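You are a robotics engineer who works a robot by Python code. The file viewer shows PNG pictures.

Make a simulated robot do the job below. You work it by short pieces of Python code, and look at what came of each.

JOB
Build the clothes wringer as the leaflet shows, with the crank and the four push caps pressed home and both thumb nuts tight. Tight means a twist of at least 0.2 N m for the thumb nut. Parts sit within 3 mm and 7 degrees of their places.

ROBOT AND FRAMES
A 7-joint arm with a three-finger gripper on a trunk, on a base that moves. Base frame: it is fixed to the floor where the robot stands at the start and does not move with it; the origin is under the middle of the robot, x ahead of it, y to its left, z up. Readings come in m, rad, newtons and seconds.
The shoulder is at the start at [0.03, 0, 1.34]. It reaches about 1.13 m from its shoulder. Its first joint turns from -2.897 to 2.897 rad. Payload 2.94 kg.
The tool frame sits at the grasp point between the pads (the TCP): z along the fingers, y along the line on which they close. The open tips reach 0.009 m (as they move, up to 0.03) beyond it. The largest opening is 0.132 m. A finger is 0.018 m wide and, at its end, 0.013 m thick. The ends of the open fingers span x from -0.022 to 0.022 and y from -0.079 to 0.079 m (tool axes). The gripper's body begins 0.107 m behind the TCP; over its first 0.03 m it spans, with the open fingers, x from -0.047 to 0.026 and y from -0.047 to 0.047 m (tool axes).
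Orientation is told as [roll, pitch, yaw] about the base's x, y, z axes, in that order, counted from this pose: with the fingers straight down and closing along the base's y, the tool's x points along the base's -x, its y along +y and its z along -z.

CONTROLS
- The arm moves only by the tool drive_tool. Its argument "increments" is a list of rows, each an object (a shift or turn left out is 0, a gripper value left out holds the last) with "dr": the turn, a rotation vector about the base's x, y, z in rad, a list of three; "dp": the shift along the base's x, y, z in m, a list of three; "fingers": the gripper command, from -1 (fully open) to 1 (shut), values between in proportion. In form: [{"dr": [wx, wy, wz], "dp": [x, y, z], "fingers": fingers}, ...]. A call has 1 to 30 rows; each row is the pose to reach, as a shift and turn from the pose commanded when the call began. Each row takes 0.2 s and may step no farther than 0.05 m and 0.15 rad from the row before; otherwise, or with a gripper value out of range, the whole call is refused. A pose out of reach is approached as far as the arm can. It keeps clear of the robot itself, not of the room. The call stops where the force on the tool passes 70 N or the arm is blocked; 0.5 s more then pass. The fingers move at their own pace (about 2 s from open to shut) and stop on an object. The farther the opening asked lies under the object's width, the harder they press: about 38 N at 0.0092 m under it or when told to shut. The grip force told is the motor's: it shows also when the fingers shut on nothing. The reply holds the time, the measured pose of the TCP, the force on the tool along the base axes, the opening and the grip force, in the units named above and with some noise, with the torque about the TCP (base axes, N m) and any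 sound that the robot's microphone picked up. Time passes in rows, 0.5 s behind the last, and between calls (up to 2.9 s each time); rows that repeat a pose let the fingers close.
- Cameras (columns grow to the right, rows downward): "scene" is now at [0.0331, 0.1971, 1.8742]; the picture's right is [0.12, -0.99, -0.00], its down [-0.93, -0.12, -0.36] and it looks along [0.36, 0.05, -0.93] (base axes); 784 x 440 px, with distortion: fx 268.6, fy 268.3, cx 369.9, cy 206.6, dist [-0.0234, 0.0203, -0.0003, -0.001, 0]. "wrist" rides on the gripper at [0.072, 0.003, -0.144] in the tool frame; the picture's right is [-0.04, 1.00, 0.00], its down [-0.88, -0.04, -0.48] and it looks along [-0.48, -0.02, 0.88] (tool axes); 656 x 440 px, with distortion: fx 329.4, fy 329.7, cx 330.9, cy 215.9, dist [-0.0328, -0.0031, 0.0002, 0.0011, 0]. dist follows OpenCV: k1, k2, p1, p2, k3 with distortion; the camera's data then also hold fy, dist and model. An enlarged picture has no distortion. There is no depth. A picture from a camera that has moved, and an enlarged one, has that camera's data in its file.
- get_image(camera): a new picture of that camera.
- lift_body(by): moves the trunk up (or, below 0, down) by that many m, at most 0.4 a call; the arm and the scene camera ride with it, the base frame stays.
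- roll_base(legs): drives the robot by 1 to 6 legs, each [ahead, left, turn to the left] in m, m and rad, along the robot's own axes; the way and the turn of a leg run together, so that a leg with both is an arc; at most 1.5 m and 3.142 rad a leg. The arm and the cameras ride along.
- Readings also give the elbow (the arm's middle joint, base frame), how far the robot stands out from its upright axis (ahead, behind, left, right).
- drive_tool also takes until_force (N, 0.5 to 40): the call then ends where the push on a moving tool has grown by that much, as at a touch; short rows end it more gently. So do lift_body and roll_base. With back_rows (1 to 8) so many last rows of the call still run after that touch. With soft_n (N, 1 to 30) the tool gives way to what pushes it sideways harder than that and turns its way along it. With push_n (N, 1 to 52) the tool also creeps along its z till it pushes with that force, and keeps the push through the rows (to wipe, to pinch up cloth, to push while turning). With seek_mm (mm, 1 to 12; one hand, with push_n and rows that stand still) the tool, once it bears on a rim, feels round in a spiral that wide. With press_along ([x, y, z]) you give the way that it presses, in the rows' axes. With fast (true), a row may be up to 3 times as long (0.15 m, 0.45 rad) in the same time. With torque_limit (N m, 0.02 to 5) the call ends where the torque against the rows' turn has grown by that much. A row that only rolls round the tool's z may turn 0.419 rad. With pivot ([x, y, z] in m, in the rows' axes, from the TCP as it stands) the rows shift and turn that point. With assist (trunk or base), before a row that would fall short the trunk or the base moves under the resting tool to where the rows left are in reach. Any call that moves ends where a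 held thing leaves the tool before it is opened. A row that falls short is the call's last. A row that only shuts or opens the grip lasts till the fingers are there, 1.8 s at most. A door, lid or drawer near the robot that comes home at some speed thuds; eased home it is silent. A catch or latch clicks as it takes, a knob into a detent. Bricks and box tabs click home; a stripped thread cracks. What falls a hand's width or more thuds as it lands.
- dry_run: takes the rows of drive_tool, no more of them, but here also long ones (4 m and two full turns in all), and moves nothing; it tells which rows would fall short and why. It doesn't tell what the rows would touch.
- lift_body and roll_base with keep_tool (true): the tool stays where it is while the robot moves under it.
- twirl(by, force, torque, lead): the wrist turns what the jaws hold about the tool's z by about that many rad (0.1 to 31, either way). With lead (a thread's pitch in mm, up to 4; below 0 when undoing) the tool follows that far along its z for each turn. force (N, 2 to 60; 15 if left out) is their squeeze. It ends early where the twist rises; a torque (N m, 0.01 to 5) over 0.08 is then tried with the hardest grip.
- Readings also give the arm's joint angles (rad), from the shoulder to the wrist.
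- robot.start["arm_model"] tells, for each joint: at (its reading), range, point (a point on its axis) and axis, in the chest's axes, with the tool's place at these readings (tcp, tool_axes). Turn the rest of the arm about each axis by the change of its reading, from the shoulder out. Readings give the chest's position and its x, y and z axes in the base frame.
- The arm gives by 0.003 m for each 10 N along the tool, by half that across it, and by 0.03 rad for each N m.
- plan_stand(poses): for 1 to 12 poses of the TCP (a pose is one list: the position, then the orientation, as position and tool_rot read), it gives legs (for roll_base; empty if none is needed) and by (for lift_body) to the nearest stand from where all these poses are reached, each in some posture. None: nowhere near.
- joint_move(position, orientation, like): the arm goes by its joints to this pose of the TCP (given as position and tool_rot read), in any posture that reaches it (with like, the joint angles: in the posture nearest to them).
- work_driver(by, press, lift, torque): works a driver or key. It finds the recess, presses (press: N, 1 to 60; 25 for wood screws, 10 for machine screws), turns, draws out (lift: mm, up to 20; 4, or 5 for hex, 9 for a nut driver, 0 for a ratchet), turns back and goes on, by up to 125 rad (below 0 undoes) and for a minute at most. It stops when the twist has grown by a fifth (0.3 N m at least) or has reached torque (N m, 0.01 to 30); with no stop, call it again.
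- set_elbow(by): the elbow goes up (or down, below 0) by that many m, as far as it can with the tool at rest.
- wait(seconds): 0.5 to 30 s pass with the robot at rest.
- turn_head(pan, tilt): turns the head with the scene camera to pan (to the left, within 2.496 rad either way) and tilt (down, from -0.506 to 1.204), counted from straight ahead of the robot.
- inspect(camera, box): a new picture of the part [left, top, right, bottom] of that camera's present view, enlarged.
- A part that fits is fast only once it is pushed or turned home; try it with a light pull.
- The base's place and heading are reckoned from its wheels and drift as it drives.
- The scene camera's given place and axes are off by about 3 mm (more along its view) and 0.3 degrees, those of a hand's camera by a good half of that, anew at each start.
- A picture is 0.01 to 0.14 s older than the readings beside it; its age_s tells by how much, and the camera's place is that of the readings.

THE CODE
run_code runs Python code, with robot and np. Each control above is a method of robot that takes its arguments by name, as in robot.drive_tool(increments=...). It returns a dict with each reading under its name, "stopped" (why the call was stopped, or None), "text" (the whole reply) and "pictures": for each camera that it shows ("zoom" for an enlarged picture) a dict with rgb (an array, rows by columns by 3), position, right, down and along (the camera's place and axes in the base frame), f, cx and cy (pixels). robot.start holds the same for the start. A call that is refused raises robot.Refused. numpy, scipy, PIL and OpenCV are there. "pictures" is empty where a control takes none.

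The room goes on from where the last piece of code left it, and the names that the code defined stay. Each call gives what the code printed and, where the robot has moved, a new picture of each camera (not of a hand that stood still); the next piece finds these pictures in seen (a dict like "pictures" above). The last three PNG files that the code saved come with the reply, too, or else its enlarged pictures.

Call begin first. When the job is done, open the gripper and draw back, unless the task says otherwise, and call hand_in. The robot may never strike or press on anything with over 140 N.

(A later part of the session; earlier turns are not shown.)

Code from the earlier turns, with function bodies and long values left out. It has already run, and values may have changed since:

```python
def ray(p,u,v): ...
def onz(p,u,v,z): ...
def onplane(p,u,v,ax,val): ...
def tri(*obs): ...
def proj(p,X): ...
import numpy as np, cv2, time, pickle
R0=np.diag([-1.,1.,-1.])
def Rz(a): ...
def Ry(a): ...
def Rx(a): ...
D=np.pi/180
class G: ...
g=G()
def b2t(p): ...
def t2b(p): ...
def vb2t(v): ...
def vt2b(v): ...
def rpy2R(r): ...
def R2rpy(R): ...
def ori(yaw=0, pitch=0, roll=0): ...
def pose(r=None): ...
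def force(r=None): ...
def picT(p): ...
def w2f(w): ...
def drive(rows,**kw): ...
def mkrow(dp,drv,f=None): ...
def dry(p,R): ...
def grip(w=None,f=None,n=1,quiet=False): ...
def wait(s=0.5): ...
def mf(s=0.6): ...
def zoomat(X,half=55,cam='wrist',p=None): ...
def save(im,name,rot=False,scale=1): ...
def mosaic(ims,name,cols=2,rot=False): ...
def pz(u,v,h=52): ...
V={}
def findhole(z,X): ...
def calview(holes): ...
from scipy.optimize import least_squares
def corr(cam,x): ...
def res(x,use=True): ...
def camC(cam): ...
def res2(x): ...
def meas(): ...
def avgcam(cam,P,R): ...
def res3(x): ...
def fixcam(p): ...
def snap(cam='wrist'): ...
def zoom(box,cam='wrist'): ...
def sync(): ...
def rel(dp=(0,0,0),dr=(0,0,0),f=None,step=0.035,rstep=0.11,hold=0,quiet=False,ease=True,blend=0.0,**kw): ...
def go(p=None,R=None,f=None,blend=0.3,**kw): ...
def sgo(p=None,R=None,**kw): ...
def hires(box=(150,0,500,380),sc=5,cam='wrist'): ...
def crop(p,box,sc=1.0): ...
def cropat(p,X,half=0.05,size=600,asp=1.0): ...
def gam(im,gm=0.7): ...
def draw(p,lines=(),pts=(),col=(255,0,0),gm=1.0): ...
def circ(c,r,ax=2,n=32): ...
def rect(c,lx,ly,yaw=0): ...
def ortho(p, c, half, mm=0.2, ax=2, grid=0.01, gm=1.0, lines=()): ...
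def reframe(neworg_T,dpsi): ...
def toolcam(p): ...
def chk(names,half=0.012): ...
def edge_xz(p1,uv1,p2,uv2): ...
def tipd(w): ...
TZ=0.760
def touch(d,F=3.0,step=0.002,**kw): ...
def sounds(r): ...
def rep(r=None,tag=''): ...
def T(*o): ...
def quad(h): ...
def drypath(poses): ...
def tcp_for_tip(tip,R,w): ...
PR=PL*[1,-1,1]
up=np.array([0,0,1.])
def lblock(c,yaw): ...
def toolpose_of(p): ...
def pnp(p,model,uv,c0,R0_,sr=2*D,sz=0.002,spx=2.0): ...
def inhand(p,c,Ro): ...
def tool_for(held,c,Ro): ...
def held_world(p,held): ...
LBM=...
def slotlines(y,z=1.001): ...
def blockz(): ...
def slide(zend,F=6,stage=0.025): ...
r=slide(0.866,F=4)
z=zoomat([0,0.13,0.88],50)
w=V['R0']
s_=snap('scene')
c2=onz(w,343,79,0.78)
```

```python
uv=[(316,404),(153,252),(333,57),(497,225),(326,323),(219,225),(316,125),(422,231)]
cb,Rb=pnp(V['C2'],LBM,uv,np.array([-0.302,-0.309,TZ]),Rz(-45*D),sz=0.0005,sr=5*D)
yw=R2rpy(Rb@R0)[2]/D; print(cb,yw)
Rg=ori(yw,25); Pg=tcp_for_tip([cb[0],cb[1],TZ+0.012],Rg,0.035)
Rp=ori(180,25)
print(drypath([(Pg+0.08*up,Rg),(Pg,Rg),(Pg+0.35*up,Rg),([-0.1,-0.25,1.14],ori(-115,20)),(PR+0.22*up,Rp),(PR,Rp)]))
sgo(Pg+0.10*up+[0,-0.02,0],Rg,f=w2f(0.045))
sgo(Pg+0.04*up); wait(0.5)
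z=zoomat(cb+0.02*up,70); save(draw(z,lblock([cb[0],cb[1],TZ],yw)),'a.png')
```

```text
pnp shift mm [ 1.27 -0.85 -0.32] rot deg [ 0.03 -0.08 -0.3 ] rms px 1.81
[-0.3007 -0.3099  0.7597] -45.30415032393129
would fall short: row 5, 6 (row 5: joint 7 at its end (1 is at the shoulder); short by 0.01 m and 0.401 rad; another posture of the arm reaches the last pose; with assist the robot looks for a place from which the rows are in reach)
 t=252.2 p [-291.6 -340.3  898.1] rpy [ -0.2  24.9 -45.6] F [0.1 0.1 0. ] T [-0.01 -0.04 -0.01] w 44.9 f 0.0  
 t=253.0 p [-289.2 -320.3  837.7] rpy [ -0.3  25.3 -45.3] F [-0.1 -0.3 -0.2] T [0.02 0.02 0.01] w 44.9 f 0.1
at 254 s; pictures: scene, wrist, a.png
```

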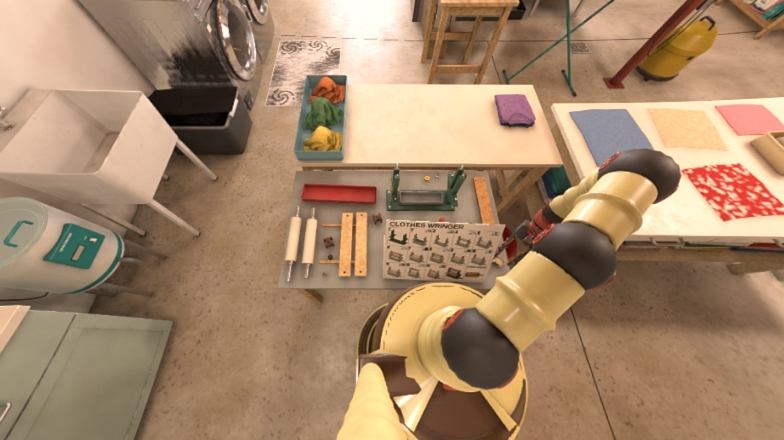

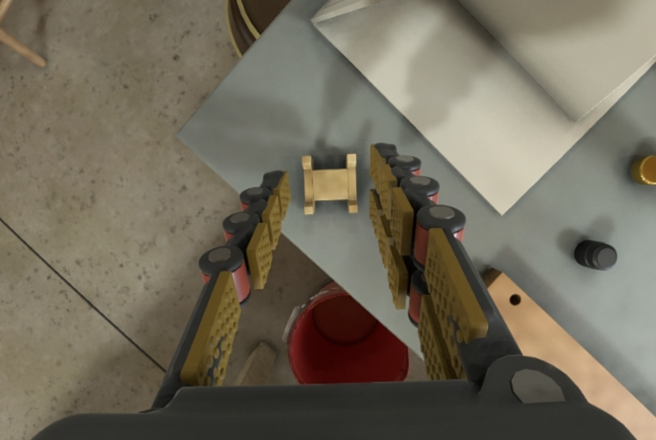

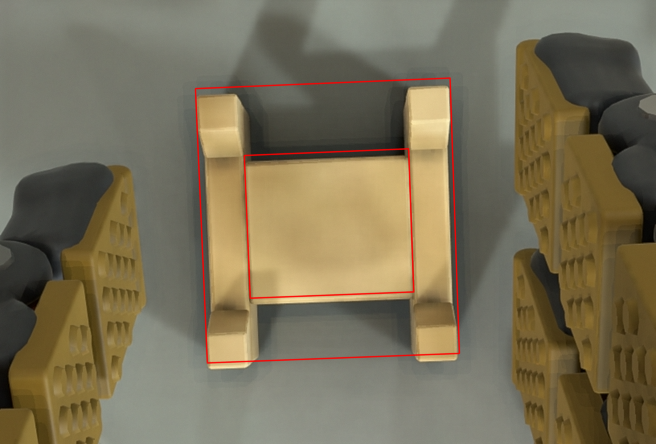

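```python
r=go(Pg+Rz(yw*D)@[0.001,0,0],until_force=5,step=0.005,ease=False)
if not r['stopped']:
    grip(0.026,n=2); Pgr=g.cmd[0].copy()
    sgo(g.cmd[0]+0.05*up,step=0.015); wait(0.5)
    c=np.array([cb[0],cb[1],TZ])+g.cmd[0]-Pgr
    z=zoomat(c+0.02*up,70); V['G2']=z; save(draw(z,lblock(c,yw)),'a.png',scale=1.5)
    print(drypath([(Pg+0.35*up,Rg),([-0.15,-0.25,1.15],ori(30,0)),([-0.08,-0.15,1.15],ori(110,10)),(PR+0.22*up,Rp),(PR,Rp)]))
    print(drypath([(Pg+0.35*up,Rg),([-0.15,-0.25,1.15],ori(-110,0)),([-0.0,-0.13,1.15],ori(-180,0)),(PR+0.22*up,Rp),(PR,Rp)]))
```

```text
t=255.6 p [-291.6 -319.8  798.1] rpy [ -0.2  25.2 -45.3] F [ 0.8 -0.4 -0.6] T [0.01 0.01 0.01] w 44.9 f 0.0  
 t=257.0 p [-292.  -319.4  798.2] rpy [ -0.2  25.3 -45.3] F [-0.2  0.  -1.3] T [-0.01  0.01 -0.03] w 34.7 f 30.5  mean force: [-0.07, 0.14, -0.18]
 t=258.6 p [-291.5 -319.6  850.5] rpy [ -0.2  25.2 -45.3] F [-0.4  0.3  0. ] T [-0.02  0.02  0.03] w 34.7 f 30.6  
every row is in reach
every row is in reach
at 259 s; pictures: scene, wrist, a.png
```

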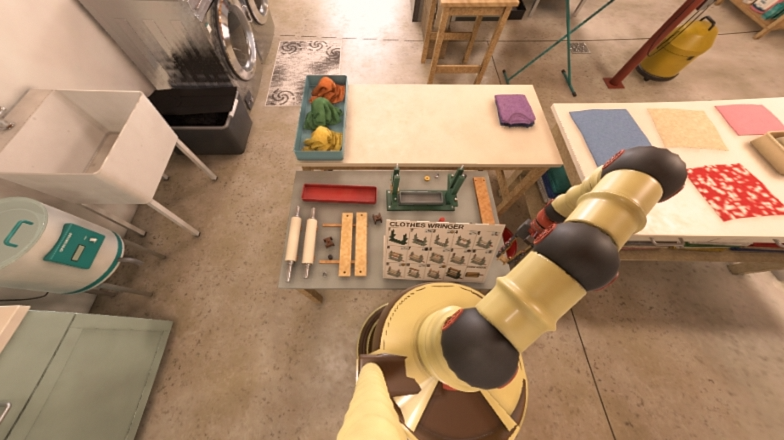

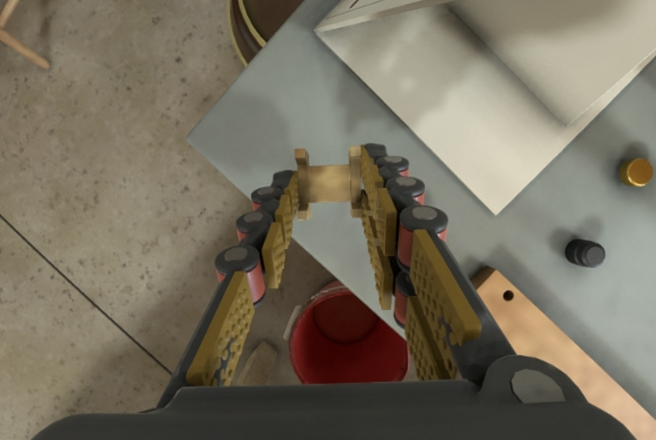

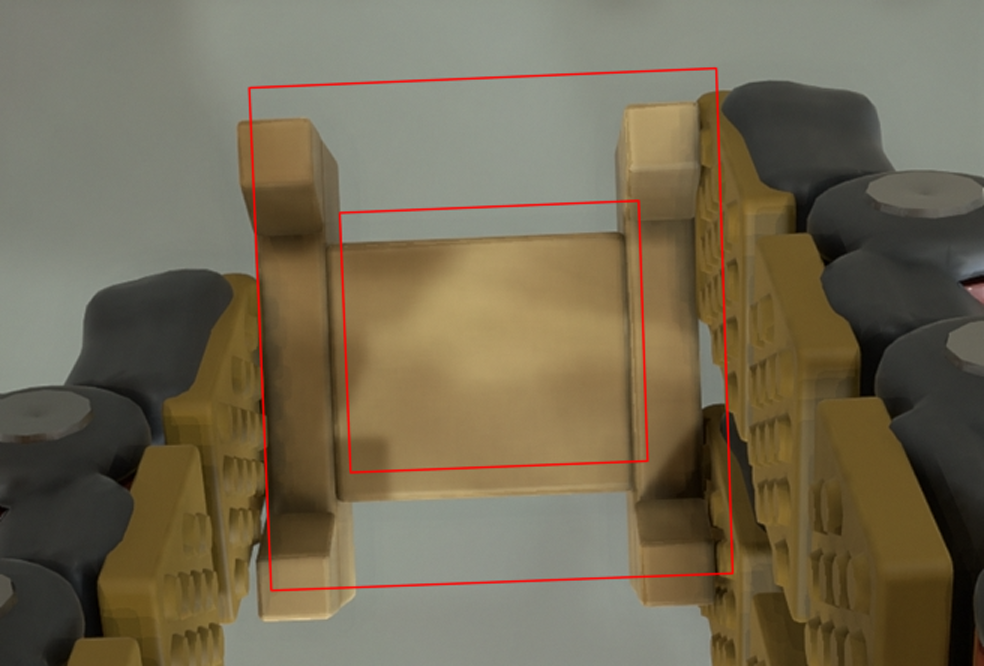

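```python
uv=np.array([(716,602),(259,620),(238,122),(696,103),(634,490),(337,500),(327,243),(622,232)])/1.5
cb,Rb=pnp(V['G2'],LBM,uv,c,Rz(yw*D))
held=inhand(V['G2'],cb,Rb); print(held[0],R2rpy(Rb@R0)/D)
Pp,Rp=tool_for(held,[0,-0.13,0.8595],Rz(np.pi)); print(Pp,R2rpy(Rp)/D)
sgo([g.cmd[0][0],g.cmd[0][1]-0.01,1.15])
sgo([-0.15,-0.25,1.15],ori(30,0)); sgo([-0.08,-0.15,1.15],ori(110,10)); print(g.last['joint angles'])
sgo([Pp[0],Pp[1],1.12],Rp); print(g.last['joint angles'])
sgo(Pp+up*(1.045-0.8595)); wait(0.5); print(g.last['joint angles'])
def slotview(y,held,foot=(0.0378,0.0235)):
    z=zoomat([0,y,1.01],75); cb,Rb=held_world(z,held); print('part est',cb)
    save(draw(draw(z,slotlines(y),gm=0.7),[rect(cb,*foot)],col=(0,0,255)),'a.png',scale=1.5); return z,cb
z,cb=slotview(-0.13,held)
```

```text
pnp shift mm [ 0.81 -2.44 -0.91] rot deg [ 0.1  -0.04  0.08] rms px 0.68
[-0.0068  0.0001  0.0416] [  0.1031   0.0438 -45.2256]
[-0.0116 -0.13    0.9001] [ -0.2603  25.149  179.8798]
 t=261.8 p [-290.5 -328.7 1148.1] rpy [ -0.2  25.3 -45.3] F [-0.6 -0.6 -1.3] T [-0.01 -0.02  0.01] w 34.7 f 31.0  
 t=265.2 p [-151.5 -247.7 1149.8] rpy [ 0.3 -0.2 30.1] F [-0.1  0.9 -0.1] T [-0.04 -0.    0.01] w 34.7 f 30.1  
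 t=268.9 p [ -80.2 -149.7 1150.2] rpy [ -0.2  10.  109.9] F [-0.9  0.3  0.1] T [-0.02  0.02  0.01] w 34.7 f 30.3  
[0.29, 0.419, 0.216, 1.866, -0.267, 0.543, -1.981]
Traceback (most recent call last):
  File "code51", line 8, in <module>
    sgo([Pp[0],Pp[1],1.12],Rp); print(g.last['joint angles'])
    ~~~^^^^^^^^^^^^^^^^^^^^^^^
RuntimeError: would fall short: row 1 (row 1: joint 7 at its end (1 is at the shoulder); short by 0.026 m and 0.419 rad; another posture of the arm reaches the last pose; with assist the robot looks for a place from which the rows are in reach)
at 269 s; pictures: scene, wrist
```

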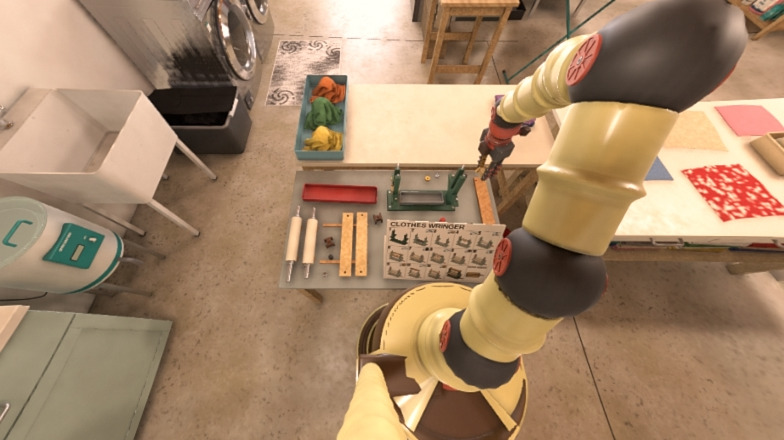

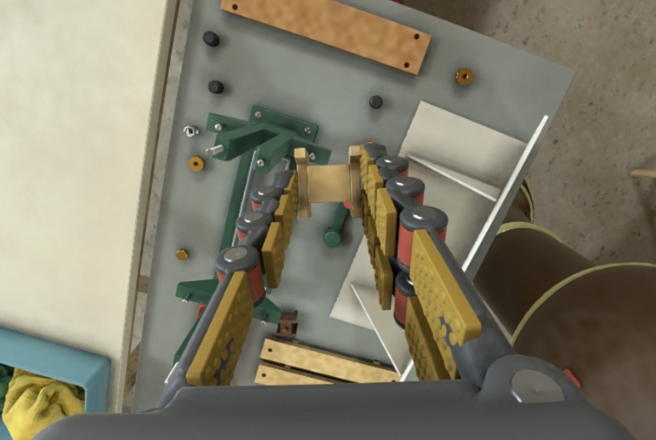

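```python
sgo([-0.08,-0.15,1.15],ori(0,0),rstep=0.14); sgo([-0.05,-0.15,1.15],ori(-100,0),rstep=0.14); sgo([-0.01,-0.13,1.14],ori(-179,0),rstep=0.14); print(g.last['joint angles'])
sgo([Pp[0],Pp[1],1.12],Rp); print(g.last['joint angles'])
print(drypath([(Pp,Rp)]))
sgo(Pp+up*(1.045-0.8595)); wait(0.5); print(g.last['joint angles'])
def slotview(y,held,foot=(0.0378,0.0235)):
    z=zoomat([0,y,1.01],75); cb,Rb=held_world(z,held); print('part est',cb)
    save(draw(draw(z,slotlines(y),gm=0.7),[rect(cb,*foot)],col=(0,0,255)),'a.png',scale=1.5); return z,cb
z,cb=slotview(-0.13,held)
```

```text
t=272.6 p [ -80.3 -150.7 1149.6] rpy [0.1 0.1 0.3] F [-0.1  0.7 -0.4] T [ 0.01 -0.   -0.04] w 34.7 f 30.2  
 t=275.8 p [ -49.  -151.  1149.5] rpy [  -0.1    0.2 -100. ] F [ 0.3  0.1 -0.6] T [0.01 0.01 0.  ] w 34.7 f 30.0  
 t=278.6 p [  -9.8 -133.1 1141.3] rpy [  -0.2   -0.2 -179. ] F [-0.  -0.2  0. ] T [0.01 0.03 0.02] w 34.7 f 30.5  
[0.29, 0.56, 0.243, 1.564, 0.005, 0.77, 2.836]
 t=281.1 p [ -11.1 -130.5 1121.7] rpy [ -0.2  24.8 179.7] F [ 0.2  0.2 -0.3] T [ 0.01 -0.03 -0.01] w 34.7 f 30.3  
[0.347, 0.284, 0.583, 1.703, 0.756, 0.209, 2.087]
every row is in reach
 t=282.4 p [ -11.3 -129.3 1083.1] rpy [ -0.2  24.8 179.8] F [ 0.2 -0.1 -0.3] T [-0.02  0.02 -0.03] w 34.7 f 30.4  
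[0.347, 0.309, 0.672, 1.639, 0.941, 0.178, 1.901]
part est [-0.0002 -0.1296  1.0442]
at 283 s; pictures: scene, wrist, a.png
```

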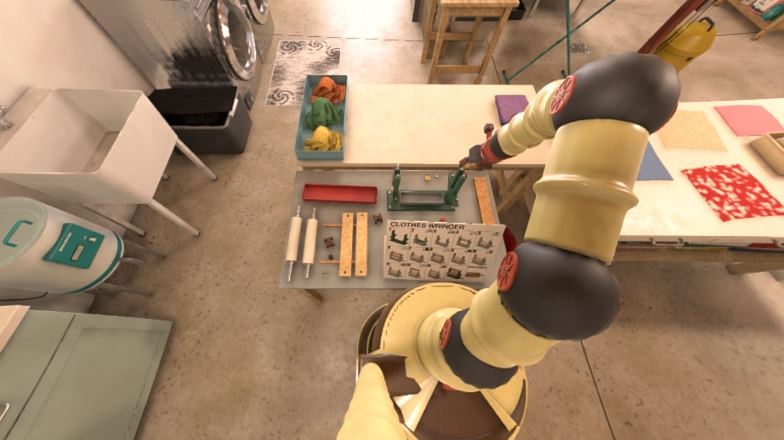

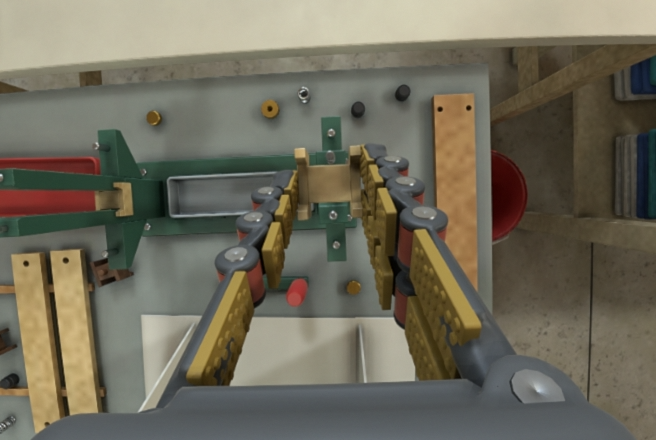

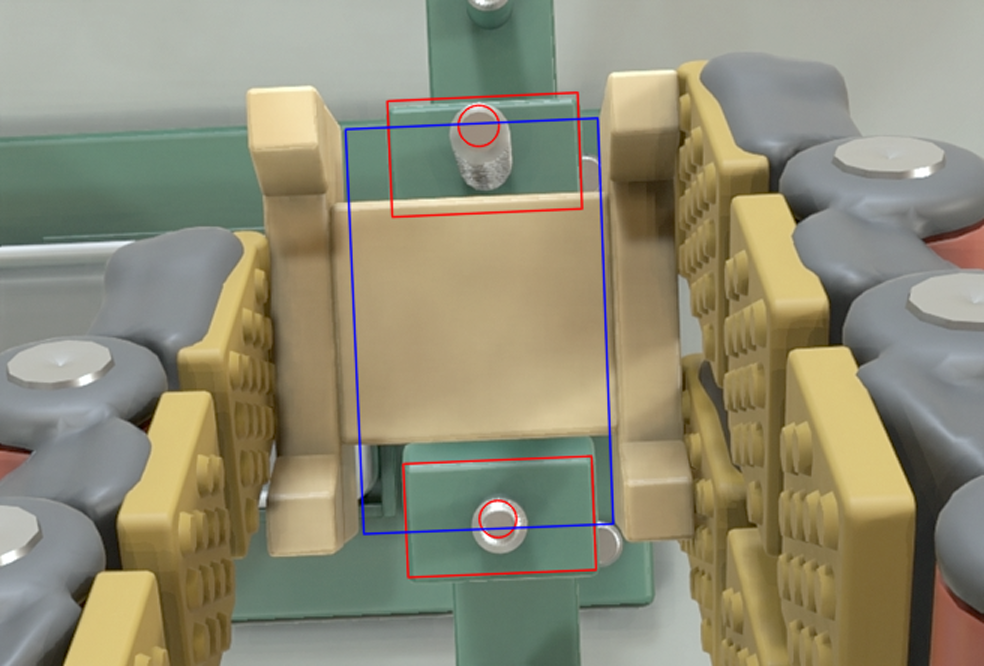

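```python
rel([-0.0002,-0.0004,-0.034],step=0.01)
r=slide(0.866,F=5,stage=0.036)
if not r['stopped']:
    touch([0,0,-0.011],F=4,step=0.001); print(blockz(), mf())
```

```text
t=284.6 p [ -11.1 -130.4 1051.6] rpy [ -0.2  24.8 179.8] F [-0.2  0.7  1.3] T [-0.01  0.01  0.02] w 34.7 f 29.8  
 t=286.8 p [ -10.3 -129.3 1013.1] rpy [ -0.2  24.8 179.8] F [-2.3 -0.8 -0.6] T [0.01 0.05 0.  ] w 34.7 f 30.4  
   part [   1.  -129.4  972.5] [0.347, 0.295, 0.967, 1.395, 1.124, 0.159, 1.714]
 t=289.0 p [ -11.6 -130.   977.6] rpy [ -0.2  24.8 179.8] F [-1.   0.2 -0.9] T [0.03 0.08 0.03] w 34.7 f 30.3  
   part [  -0.3 -130.1  937. ] [0.349, 0.307, 1.101, 1.26, 1.189, 0.157, 1.646]
 t=291.3 p [ -11.9 -129.8  942.8] rpy [ -0.1  24.8 179.8] F [-1.8 -1.4  0.7] T [-0.03 -0.01  0.05] w 34.7 f 30.7  
   part [  -0.6 -129.9  902.2] [0.346, 0.333, 1.216, 1.127, 1.244, 0.15, 1.592]
 t=294.3 p [ -10.9 -131.1  908.8] rpy [ -0.2  24.8 179.8] F [-1.9  0.9 -0.3] T [-0.    0.04 -0.01] w 34.7 f 30.9  
   part [   0.5 -131.1  868.2] [0.349, 0.38, 1.3, 1.004, 1.285, 0.15, 1.55]
 t=297.1 p [ -10.7 -128.5  899. ] rpy [ -0.2  24.8 179.8] F [-1.8 -0.1 -0.6] T [0.04 0.05 0.  ] w 34.7 f 30.2 stopped in row 11: TOUCH 
[ 0.0006 -0.1285  0.8584] [-1.1564 -0.3775 -0.59  ]
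at 298 s; pictures: scene, wrist
```

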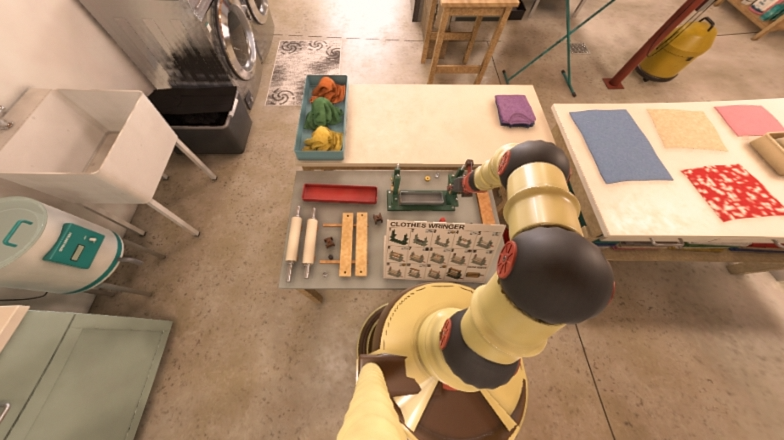

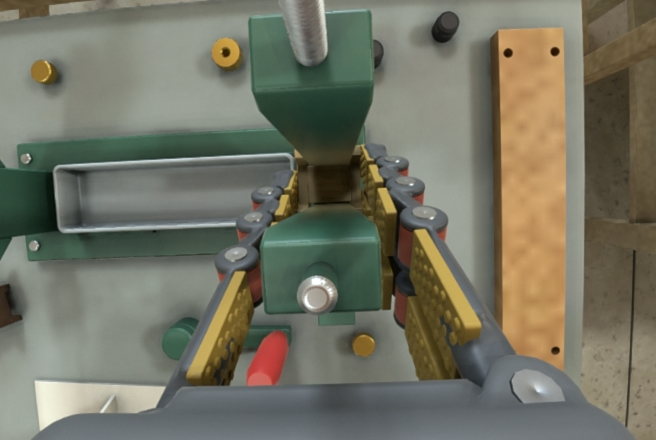

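```python
grip(0.050,n=2)
sgo(g.cmd[0]+0.05*up,step=0.015); sgo(g.cmd[0]+0.17*up,step=0.03)
a=zoomat([0,-0.13,0.88],50)
sgo([-0.01,-0.13,1.14],ori(-170,0)); sgo([-0.05,0.15,1.14],ori(-80,0),rstep=0.14); sgo([-0.2,0.53,1.10],ori(0,0),rstep=0.14,f=w2f(0.10))
sgo([-0.23,0.53,0.98]); wait(0.5)
V['RO1']=hires((240,0,440,300),5); save(V['RO1'],'a.png'); save(a,'b.png')
```

```text
t=298.9 p [ -10.9 -131.1  898.8] rpy [ -0.3  24.9 179.8] F [-0.5 -0.1  0.4] T [-0.   -0.03  0.02] w 49.9 f 0.1  mean force: [-0.48, -0.02, -0.09]
 t=300.5 p [ -11.7 -131.4  948.1] rpy [ -0.3  24.9 179.8] F [ 0.   0.7 -0.7] T [ 0.02  0.03 -0.01] w 49.9 f 0.1  
 t=302.6 p [ -12.2 -129.2 1118.6] rpy [ -0.2  24.9 179.8] F [-0.8 -0.1 -0.4] T [ 0.03 -0.03 -0.01] w 49.9 f 0.0  
 t=304.3 p [ -11.  -131.4 1139.2] rpy [   0.2    0.1 -170. ] F [-0.2 -0.4  0.6] T [-0.03  0.   -0.03] w 49.9 f 0.0  
 t=308.0 p [ -50.5  150.  1140. ] rpy [ -0.1  -0.1 -80. ] F [-0.1  0.4  0.9] T [ 0.02 -0.01  0.05] w 49.9 f 0.0  
 t=311.3 p [-200.9  529.1 1100.1] rpy [-0.3  0.1  0.1] F [0.1 0.2 0.5] T [-0.04 -0.01  0.  ] w 99.6 f 0.1  
 t=312.8 p [-229.6  529.3  979. ] rpy [-0.2  0.3  0.1] F [-0.8 -0.1  0.1] T [-0.02 -0.04 -0.02] w 99.6 f 0.1
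at 313 s; pictures: scene, wrist, a.png, b.png
```

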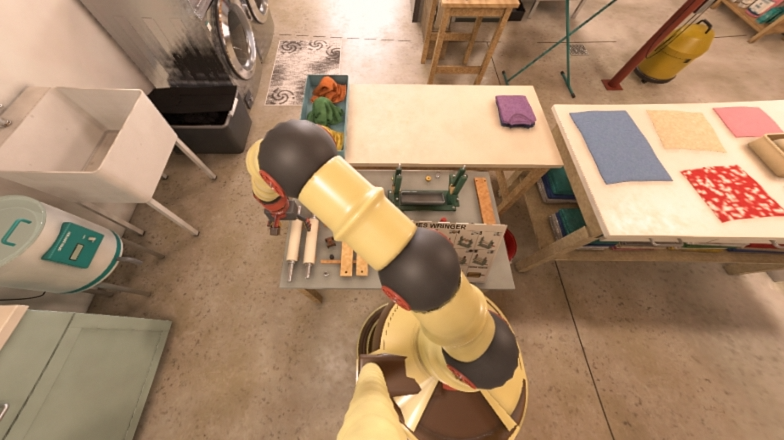

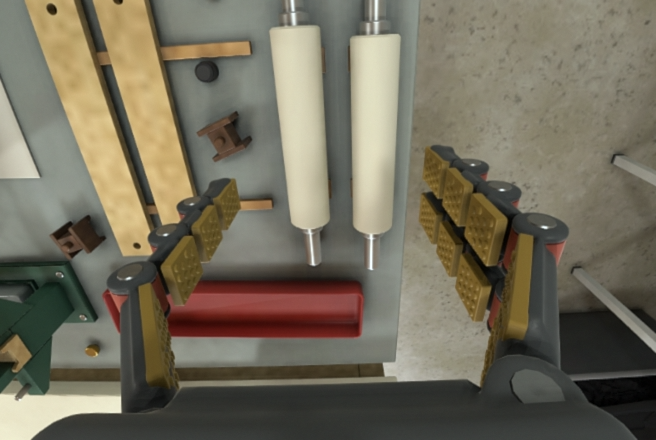

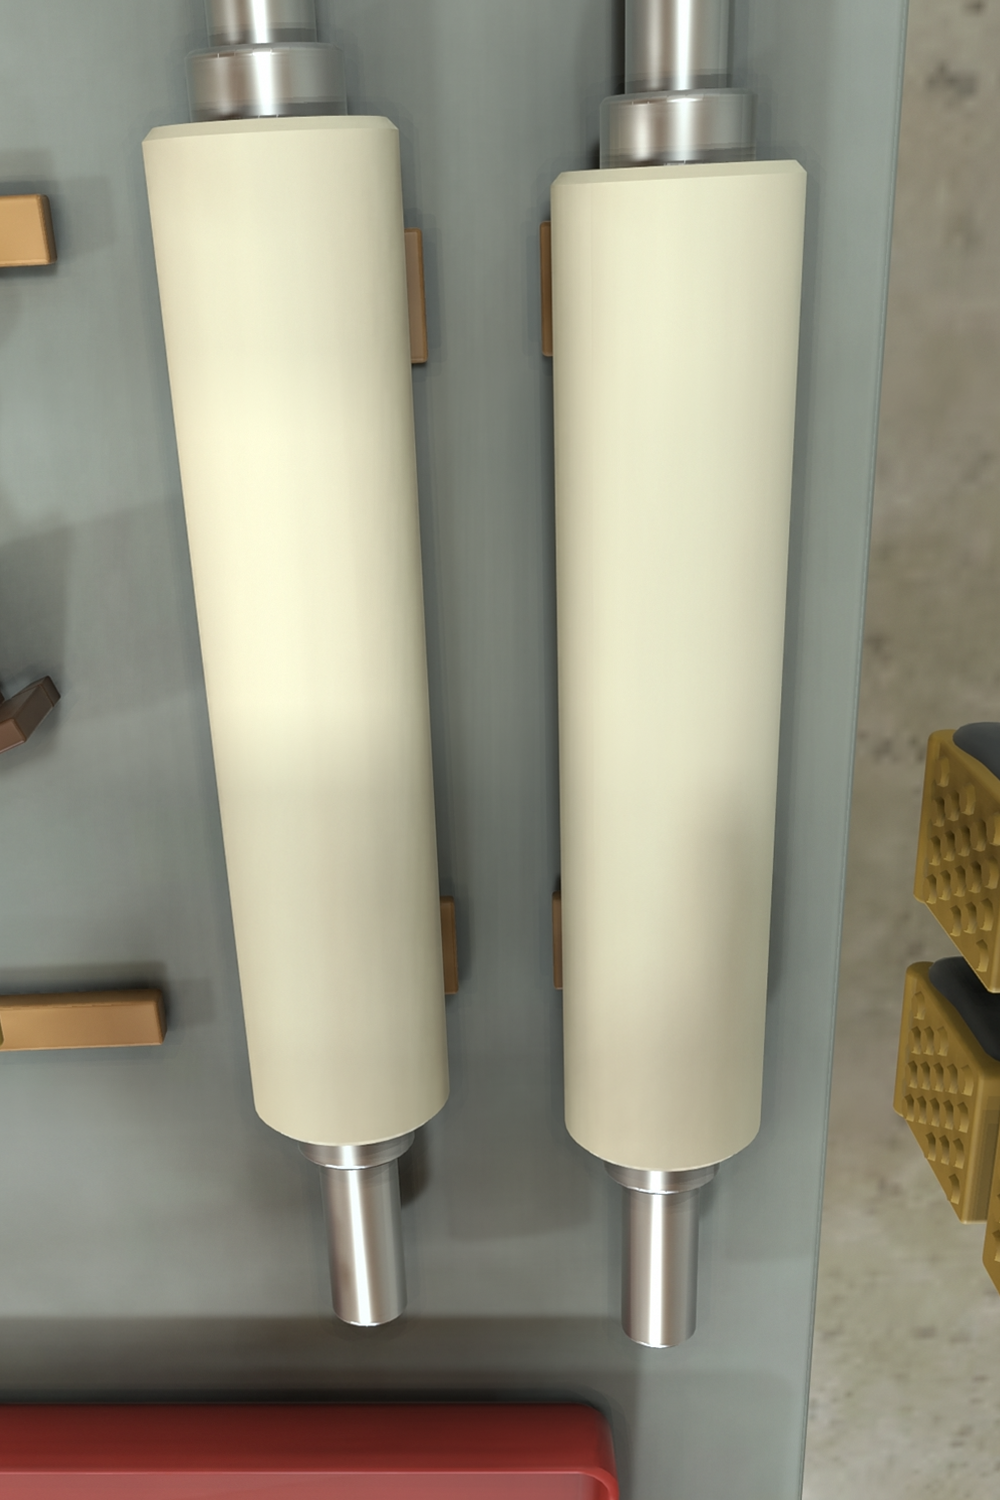

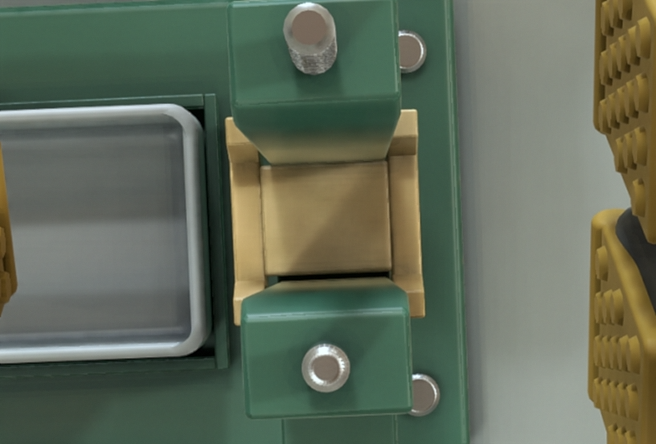

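```python
sgo([-0.22,0.57,0.99],ori(90,0),f=-1,rstep=0.14); wait(0.5)
V['RO2']=hires((130,20,530,200),4)
sgo([-0.22,0.48,0.99]); wait(0.5)
V['RO3']=hires((150,100,520,260),4)
mosaic([V['RO2'],V['RO3']],'a.png',cols=1)
```

```text
t=316.5 p [-220.8  569.7  989.3] rpy [ 0.2  0.2 90. ] F [ 0.5  0.5 -0.1] T [-0.04 -0.02  0.01] w 131.7 f 0.0  
 t=318.4 p [-220.1  482.3  990.6] rpy [ 0.3  0.2 89.9] F [ 0.2  0.1 -0.1] T [0.   0.02 0.03] w 131.7 f 0.0
at 319 s; pictures: scene, wrist, a.png
```

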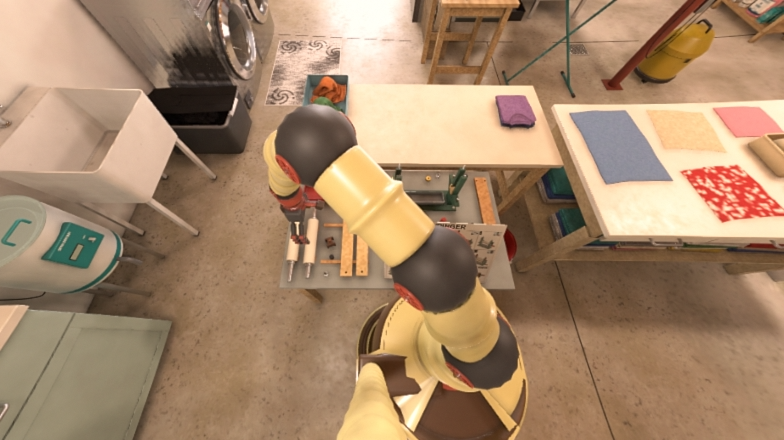

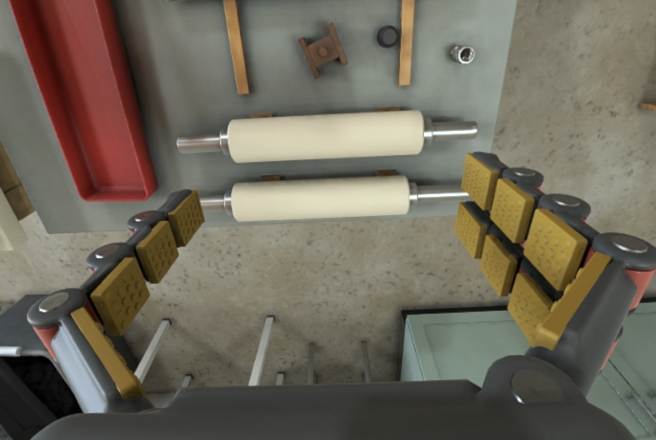

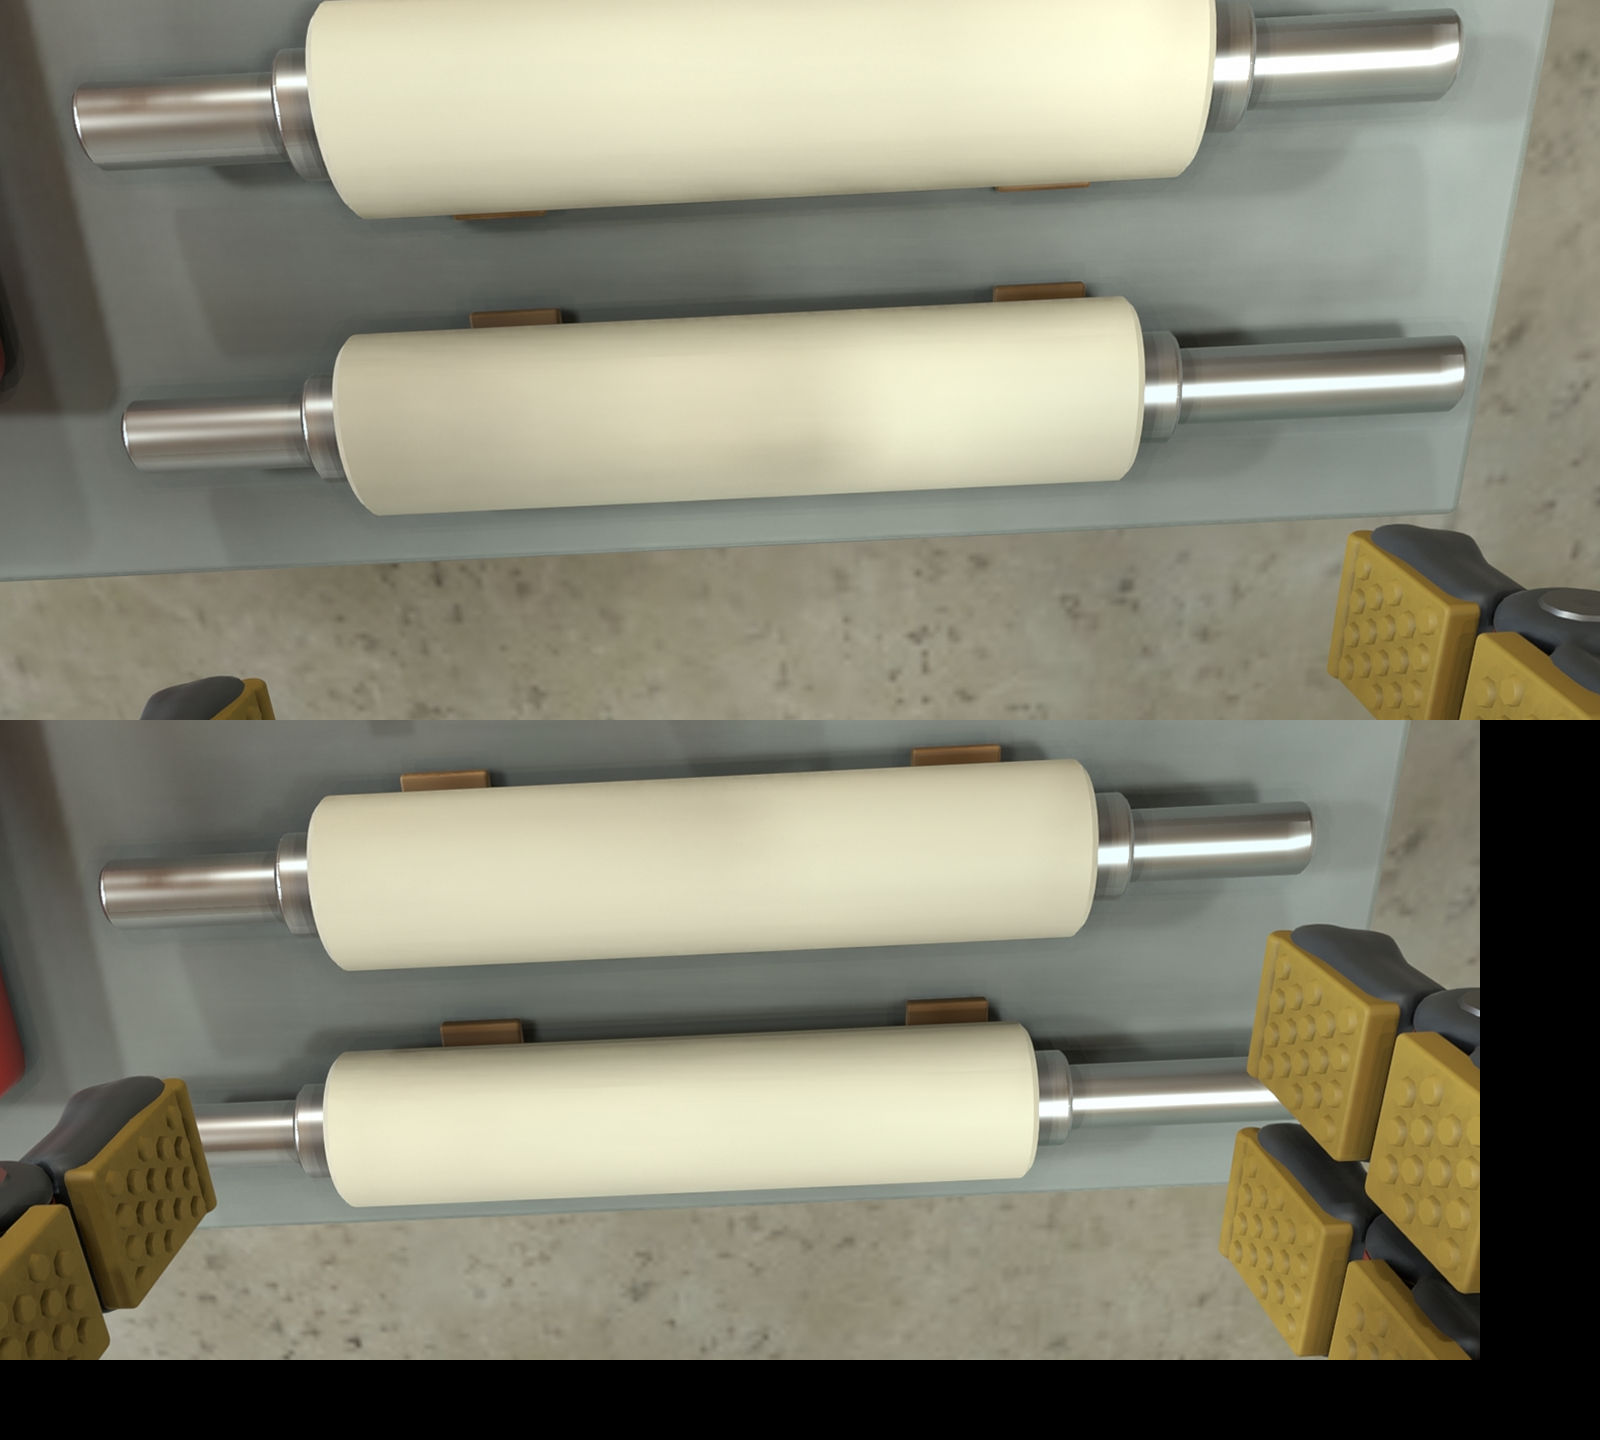

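```python
R1_,R2_,R3_=V['RO1'],V['RO2'],V['RO3']
def raydist(p,u,v,a,d):
    o,dd=ray(p,u,v); n=np.cross(dd,d); n/=np.linalg.norm(n); return abs((o-a)@n)
def raycyl(p,u,v,a,d,r):
    o,dd=ray(p,u,v); M=np.eye(3)-np.outer(d,d); A_=M@dd; B_=M@(o-a)
    q=np.roots([A_@A_,2*A_@B_,B_@B_-r*r]); t=np.real(q).min(); return (o+t*dd-a)@d
def fitcyl(obs,y0):
    def f(x):
        a=np.array([-0.22,x[0],x[1]]); d=np.array([1,x[2],0.]); d/=np.linalg.norm(d)
        return [(raydist(p,u,v,a,d)-x[3])*1000 for p,u,v in obs]
    s=least_squares(f,[y0,0.785,0,0.024]); x=s.x; print(x,np.round(s.fun,2))
    d=np.array([1,x[2],0.]); return np.array([-0.22,x[0],x[1]]),d/np.linalg.norm(d),x[3]
aL,dL,rL=fitcyl([(R2_,356,335),(R2_,1120,297),(R2_,378,515),(R2_,1120,480),(R3_,345,332),(R3_,1020,303),(R3_,355,487),(R3_,1020,457),(R1_,552,190),(R1_,566,1120),(R1_,806,178),(R1_,760,1115)],0.57)
aS,dS,rS=fitcyl([(R2_,362,218),(R2_,1178,177),(R3_,328,76),(R3_,1075,39),(R3_,348,250),(R3_,1072,216),(R1_,143,145),(R1_,255,1105),(R1_,399,130),(R1_,449,1095)],0.49)
print('journal r',raydist(R2_,1400,340,aL,dL),raydist(R2_,1400,413,aL,dL),raydist(R2_,200,398,aL,dL),raydist(R2_,200,467,aL,dL))
print('collar r',raydist(R2_,1160,332,aL,dL),raydist(R2_,1160,440,aL,dL))
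print('long',[round(raycyl(R2_,u,v,aL,dL,r)*1000,1) for u,v,r in[(122,432,.008),(303,420,.0125),(333,400,.0225),(1145,380,.0225),(1183,380,.0125),(1467,370,.008)]])
print('short',[round(raycyl(R3_,u,v,aS,dS,r)*1000,1) for u,v,r in[(100,170,.008),(277,158,.0125),(307,148,.0225),(1098,115,.0225),(1134,120,.0125),(1313,115,.008)]])
```

```text
[0.573  0.789  0.0019 0.0224] [ 0.28  0.3  -0.17 -0.22  0.16 -0.43  0.15 -0.14 -0.08 -0.23  0.14  0.24]
[0.5011 0.7883 0.0016 0.0225] [-0.32 -0.18  0.03  0.01  0.09  0.1   0.07 -0.11  0.16  0.15]
journal r 0.009180556647950122 0.008715703795476835 0.009316650445326157 0.007893090027555632
collar r 0.01393517260314825 0.012605503922045815
long [np.float64(171.5), np.float64(123.3), np.float64(111.9), np.float64(-84.0), np.float64(-95.8), np.float64(-167.5)]
short [np.float64(162.3), np.float64(114.1), np.float64(102.9), np.float64(-93.3), np.float64(-105.1), np.float64(-152.1)]
at 319 s; pictures: none, as the robot has not moved
```

```python
cL_=aL+dL*0.0139; cS_=aS+dS*0.0047
sgo([cL_[0],cL_[1],0.88],ori(0.1,0),f=w2f(0.058),rstep=0.14); wait(0.5)
w=snap(); save(draw(w,[rect(cL_,0.196,0.045,0.1)]),'a.png')
r=go([cL_[0],cL_[1],0.84]); r=go([cL_[0],cL_[1],0.808],until_force=5,step=0.005,ease=False)
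if not r['stopped']:
    grip(0.030,n=2); Pgr=g.cmd[0].copy(); print(pose()[0]-Pgr)
    sgo(g.cmd[0]+0.06*up,step=0.015); print(mf(),force()[1])
    V['GR']=hires((240,0,420,390),3); save(V['GR'],'b.png')
```

```text
t=322.3 p [-205.3  571.7  878.8] rpy [-0.3  0.   0.1] F [0.9 0.3 0.3] T [ 0.04  0.06 -0.01] w 57.6 f 0.1  
 t=323.6 p [-205.6  573.   840.5] rpy [-0.3  0.1  0.1] F [-0.4 -0.   0.2] T [ 0.01 -0.02  0.02] w 57.6 f 0.1  
 t=325.5 p [-206.2  574.3  808.3] rpy [-0.3  0.1  0.1] F [-0.3 -0.5  0.2] T [ 0.01 -0.01  0.  ] w 57.6 f 0.0  
 t=326.8 p [-204.4  574.8  809.2] rpy [-0.3  0.1  0.1] F [-0.9  3.9  0.3] T [-0.01 -0.04 -0.02] w 45.6 f 37.7  mean force: [-0.7, 1.54, -0.03]
[0.0017 0.0014 0.0011]
 t=328.5 p [-207.   573.   866.9] rpy [-0.3  0.   0.1] F [  0.    0.1 -10.3] T [-0.01 -0.03 -0.01] w 45.6 f 37.9  
[ 0.1976 -0.1702 -9.58  ] [-0.0142 -0.0282  0.01  ]
at 329 s; pictures: scene, wrist, a.png, b.png
```

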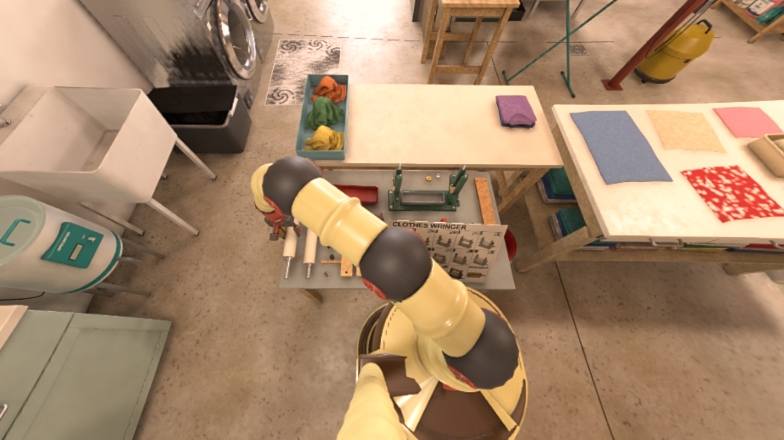

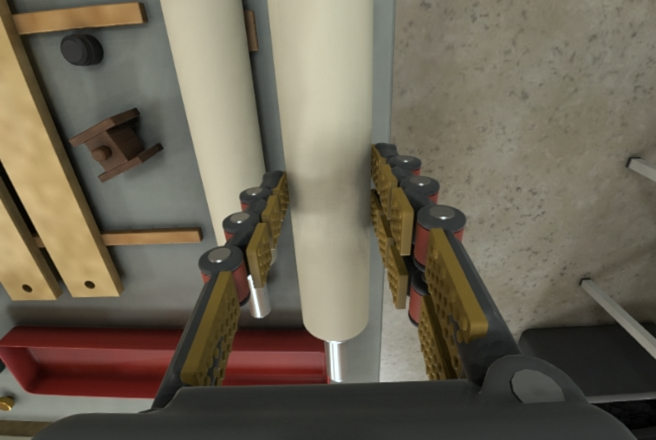

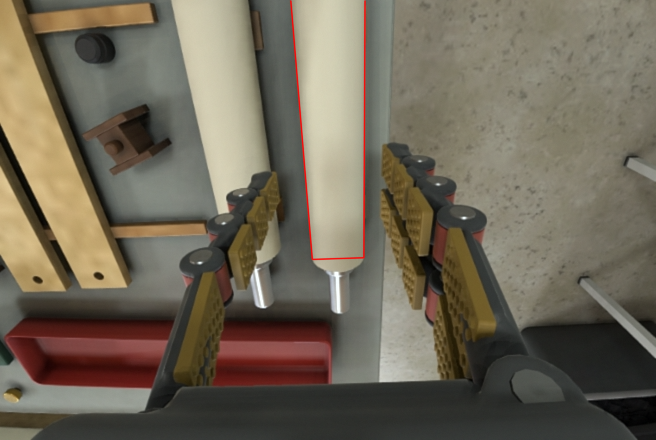

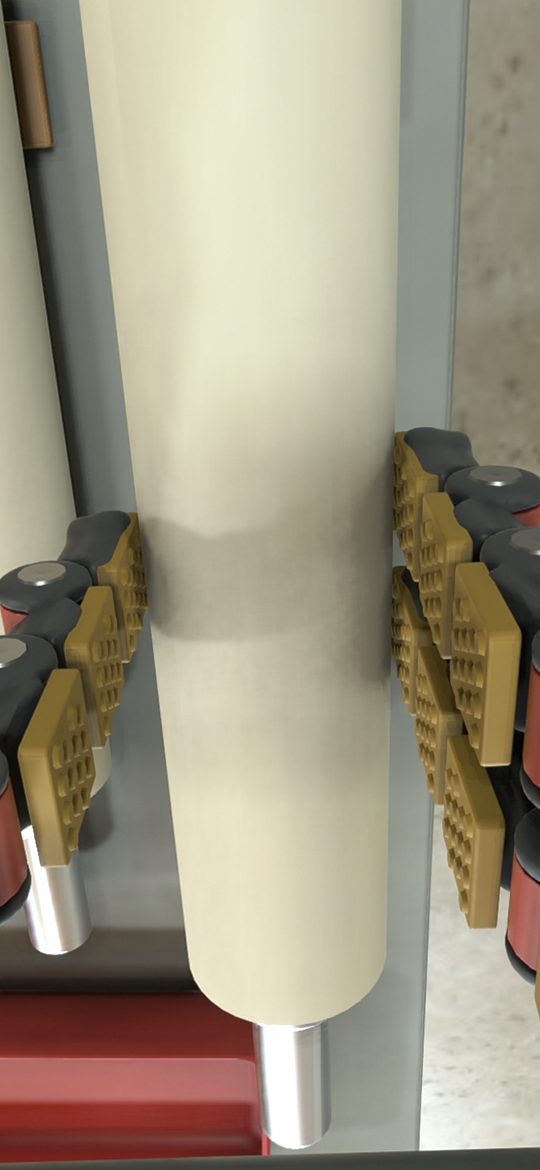

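```python
def fit_held_roller(p,sil,ends,c0,yaw0,r=0.0225):
    def ax(x):
        Rr=Rz(yaw0*D+x[3])@Ry(x[4]); return c0+x[:3],Rr
    def f(x):
        c,Rr=ax(x); d=Rr[:,0]
        return [(raydist(p,u,v,c,d)-r)/0.0002 for u,v in sil]+[(raycyl(p,u,v,c,d,rr)-s_)/0.001 for u,v,rr,s_ in ends]+[x[0]/0.003,x[1]/0.003,x[2]/0.0015,x[4]/(0.7*D)]
    s=least_squares(f,np.zeros(5)); print(np.round(s.x[:3]*1000,2),np.round(s.x[3:]/D,2),np.round(s.fun,1)); return ax(s.x)
P,R=toolpose_of(V['GR']); c0=P+[0,0,0.789-0.808]
cb,Rb=fit_held_roller(V['GR'],[(80,0),(190,965),(401,0),(386,960),(124,420),(394,420)],[(290,1024,0.0222,0.098),(295,1148,0.0085,0.1572)],c0,0.1)
held=inhand(V['GR'],cb,Rb); print(held[0])
Pp,Rp=tool_for(held,[0,0,0.887],Rz(np.pi/2)); print(Pp,R2rpy(Rp)/D)
sgo([-0.2,0.56,1.11],step=0.025)
sgo([-0.05,0.25,1.11],Rp,step=0.025,rstep=0.09)
sgo([Pp[0],Pp[1],1.11],step=0.025)
sgo(Pp+up*(1.05-0.887)); wait(0.5)
s_=snap('scene'); zs=zoomat([0,0,1.0],62,'scene',s_); save(zs,'a.png')
z=zoomat([0,0.13,1.03],55); cb,Rb=held_world(z,held); print(cb,Rb[:,0])
save(draw(z,slotlines(0.13),gm=0.8),'b.png')
```

```text
[-2.91 -0.03 -2.23] [0.08 0.  ] [-1.5 -0.9  0.  -0.2  1.9 -0.4 -0.7  0.4 -1.  -0.  -1.5  0. ]
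[0.0029 0.0001 0.0212]
[-0.      0.0029  0.9082] [-0.3149  0.012  89.9679]
 t=331.9 p [-199.4  559.4 1109.7] rpy [-0.3  0.   0.1] F [-0.3  0.1 -8.9] T [ 0.01 -0.05 -0.05] w 45.6 f 38.0  
 t=336.4 p [ -50.8  251.9 1108.8] rpy [-0.1  0.1 90. ] F [ 0.4  0.6 -9.2] T [-0.02 -0.03  0.  ] w 45.6 f 38.0  
 t=339.9 p [   0.2    2.5 1109.6] rpy [-0.1  0.  90. ] F [-0.3 -0.2 -9.9] T [ 0.08 -0.02  0.02] w 45.6 f 38.0  
 t=340.8 p [   1.     3.7 1071.9] rpy [-0.2  0.  90. ] F [ 0.1 -0.  -8.7] T [0.03 0.03 0.  ] w 45.6 f 37.9  
[0.0007 0.0017 1.0504] [-0.0006  1.      0.0002]
at 341 s; pictures: scene, wrist, a.png, b.png
```

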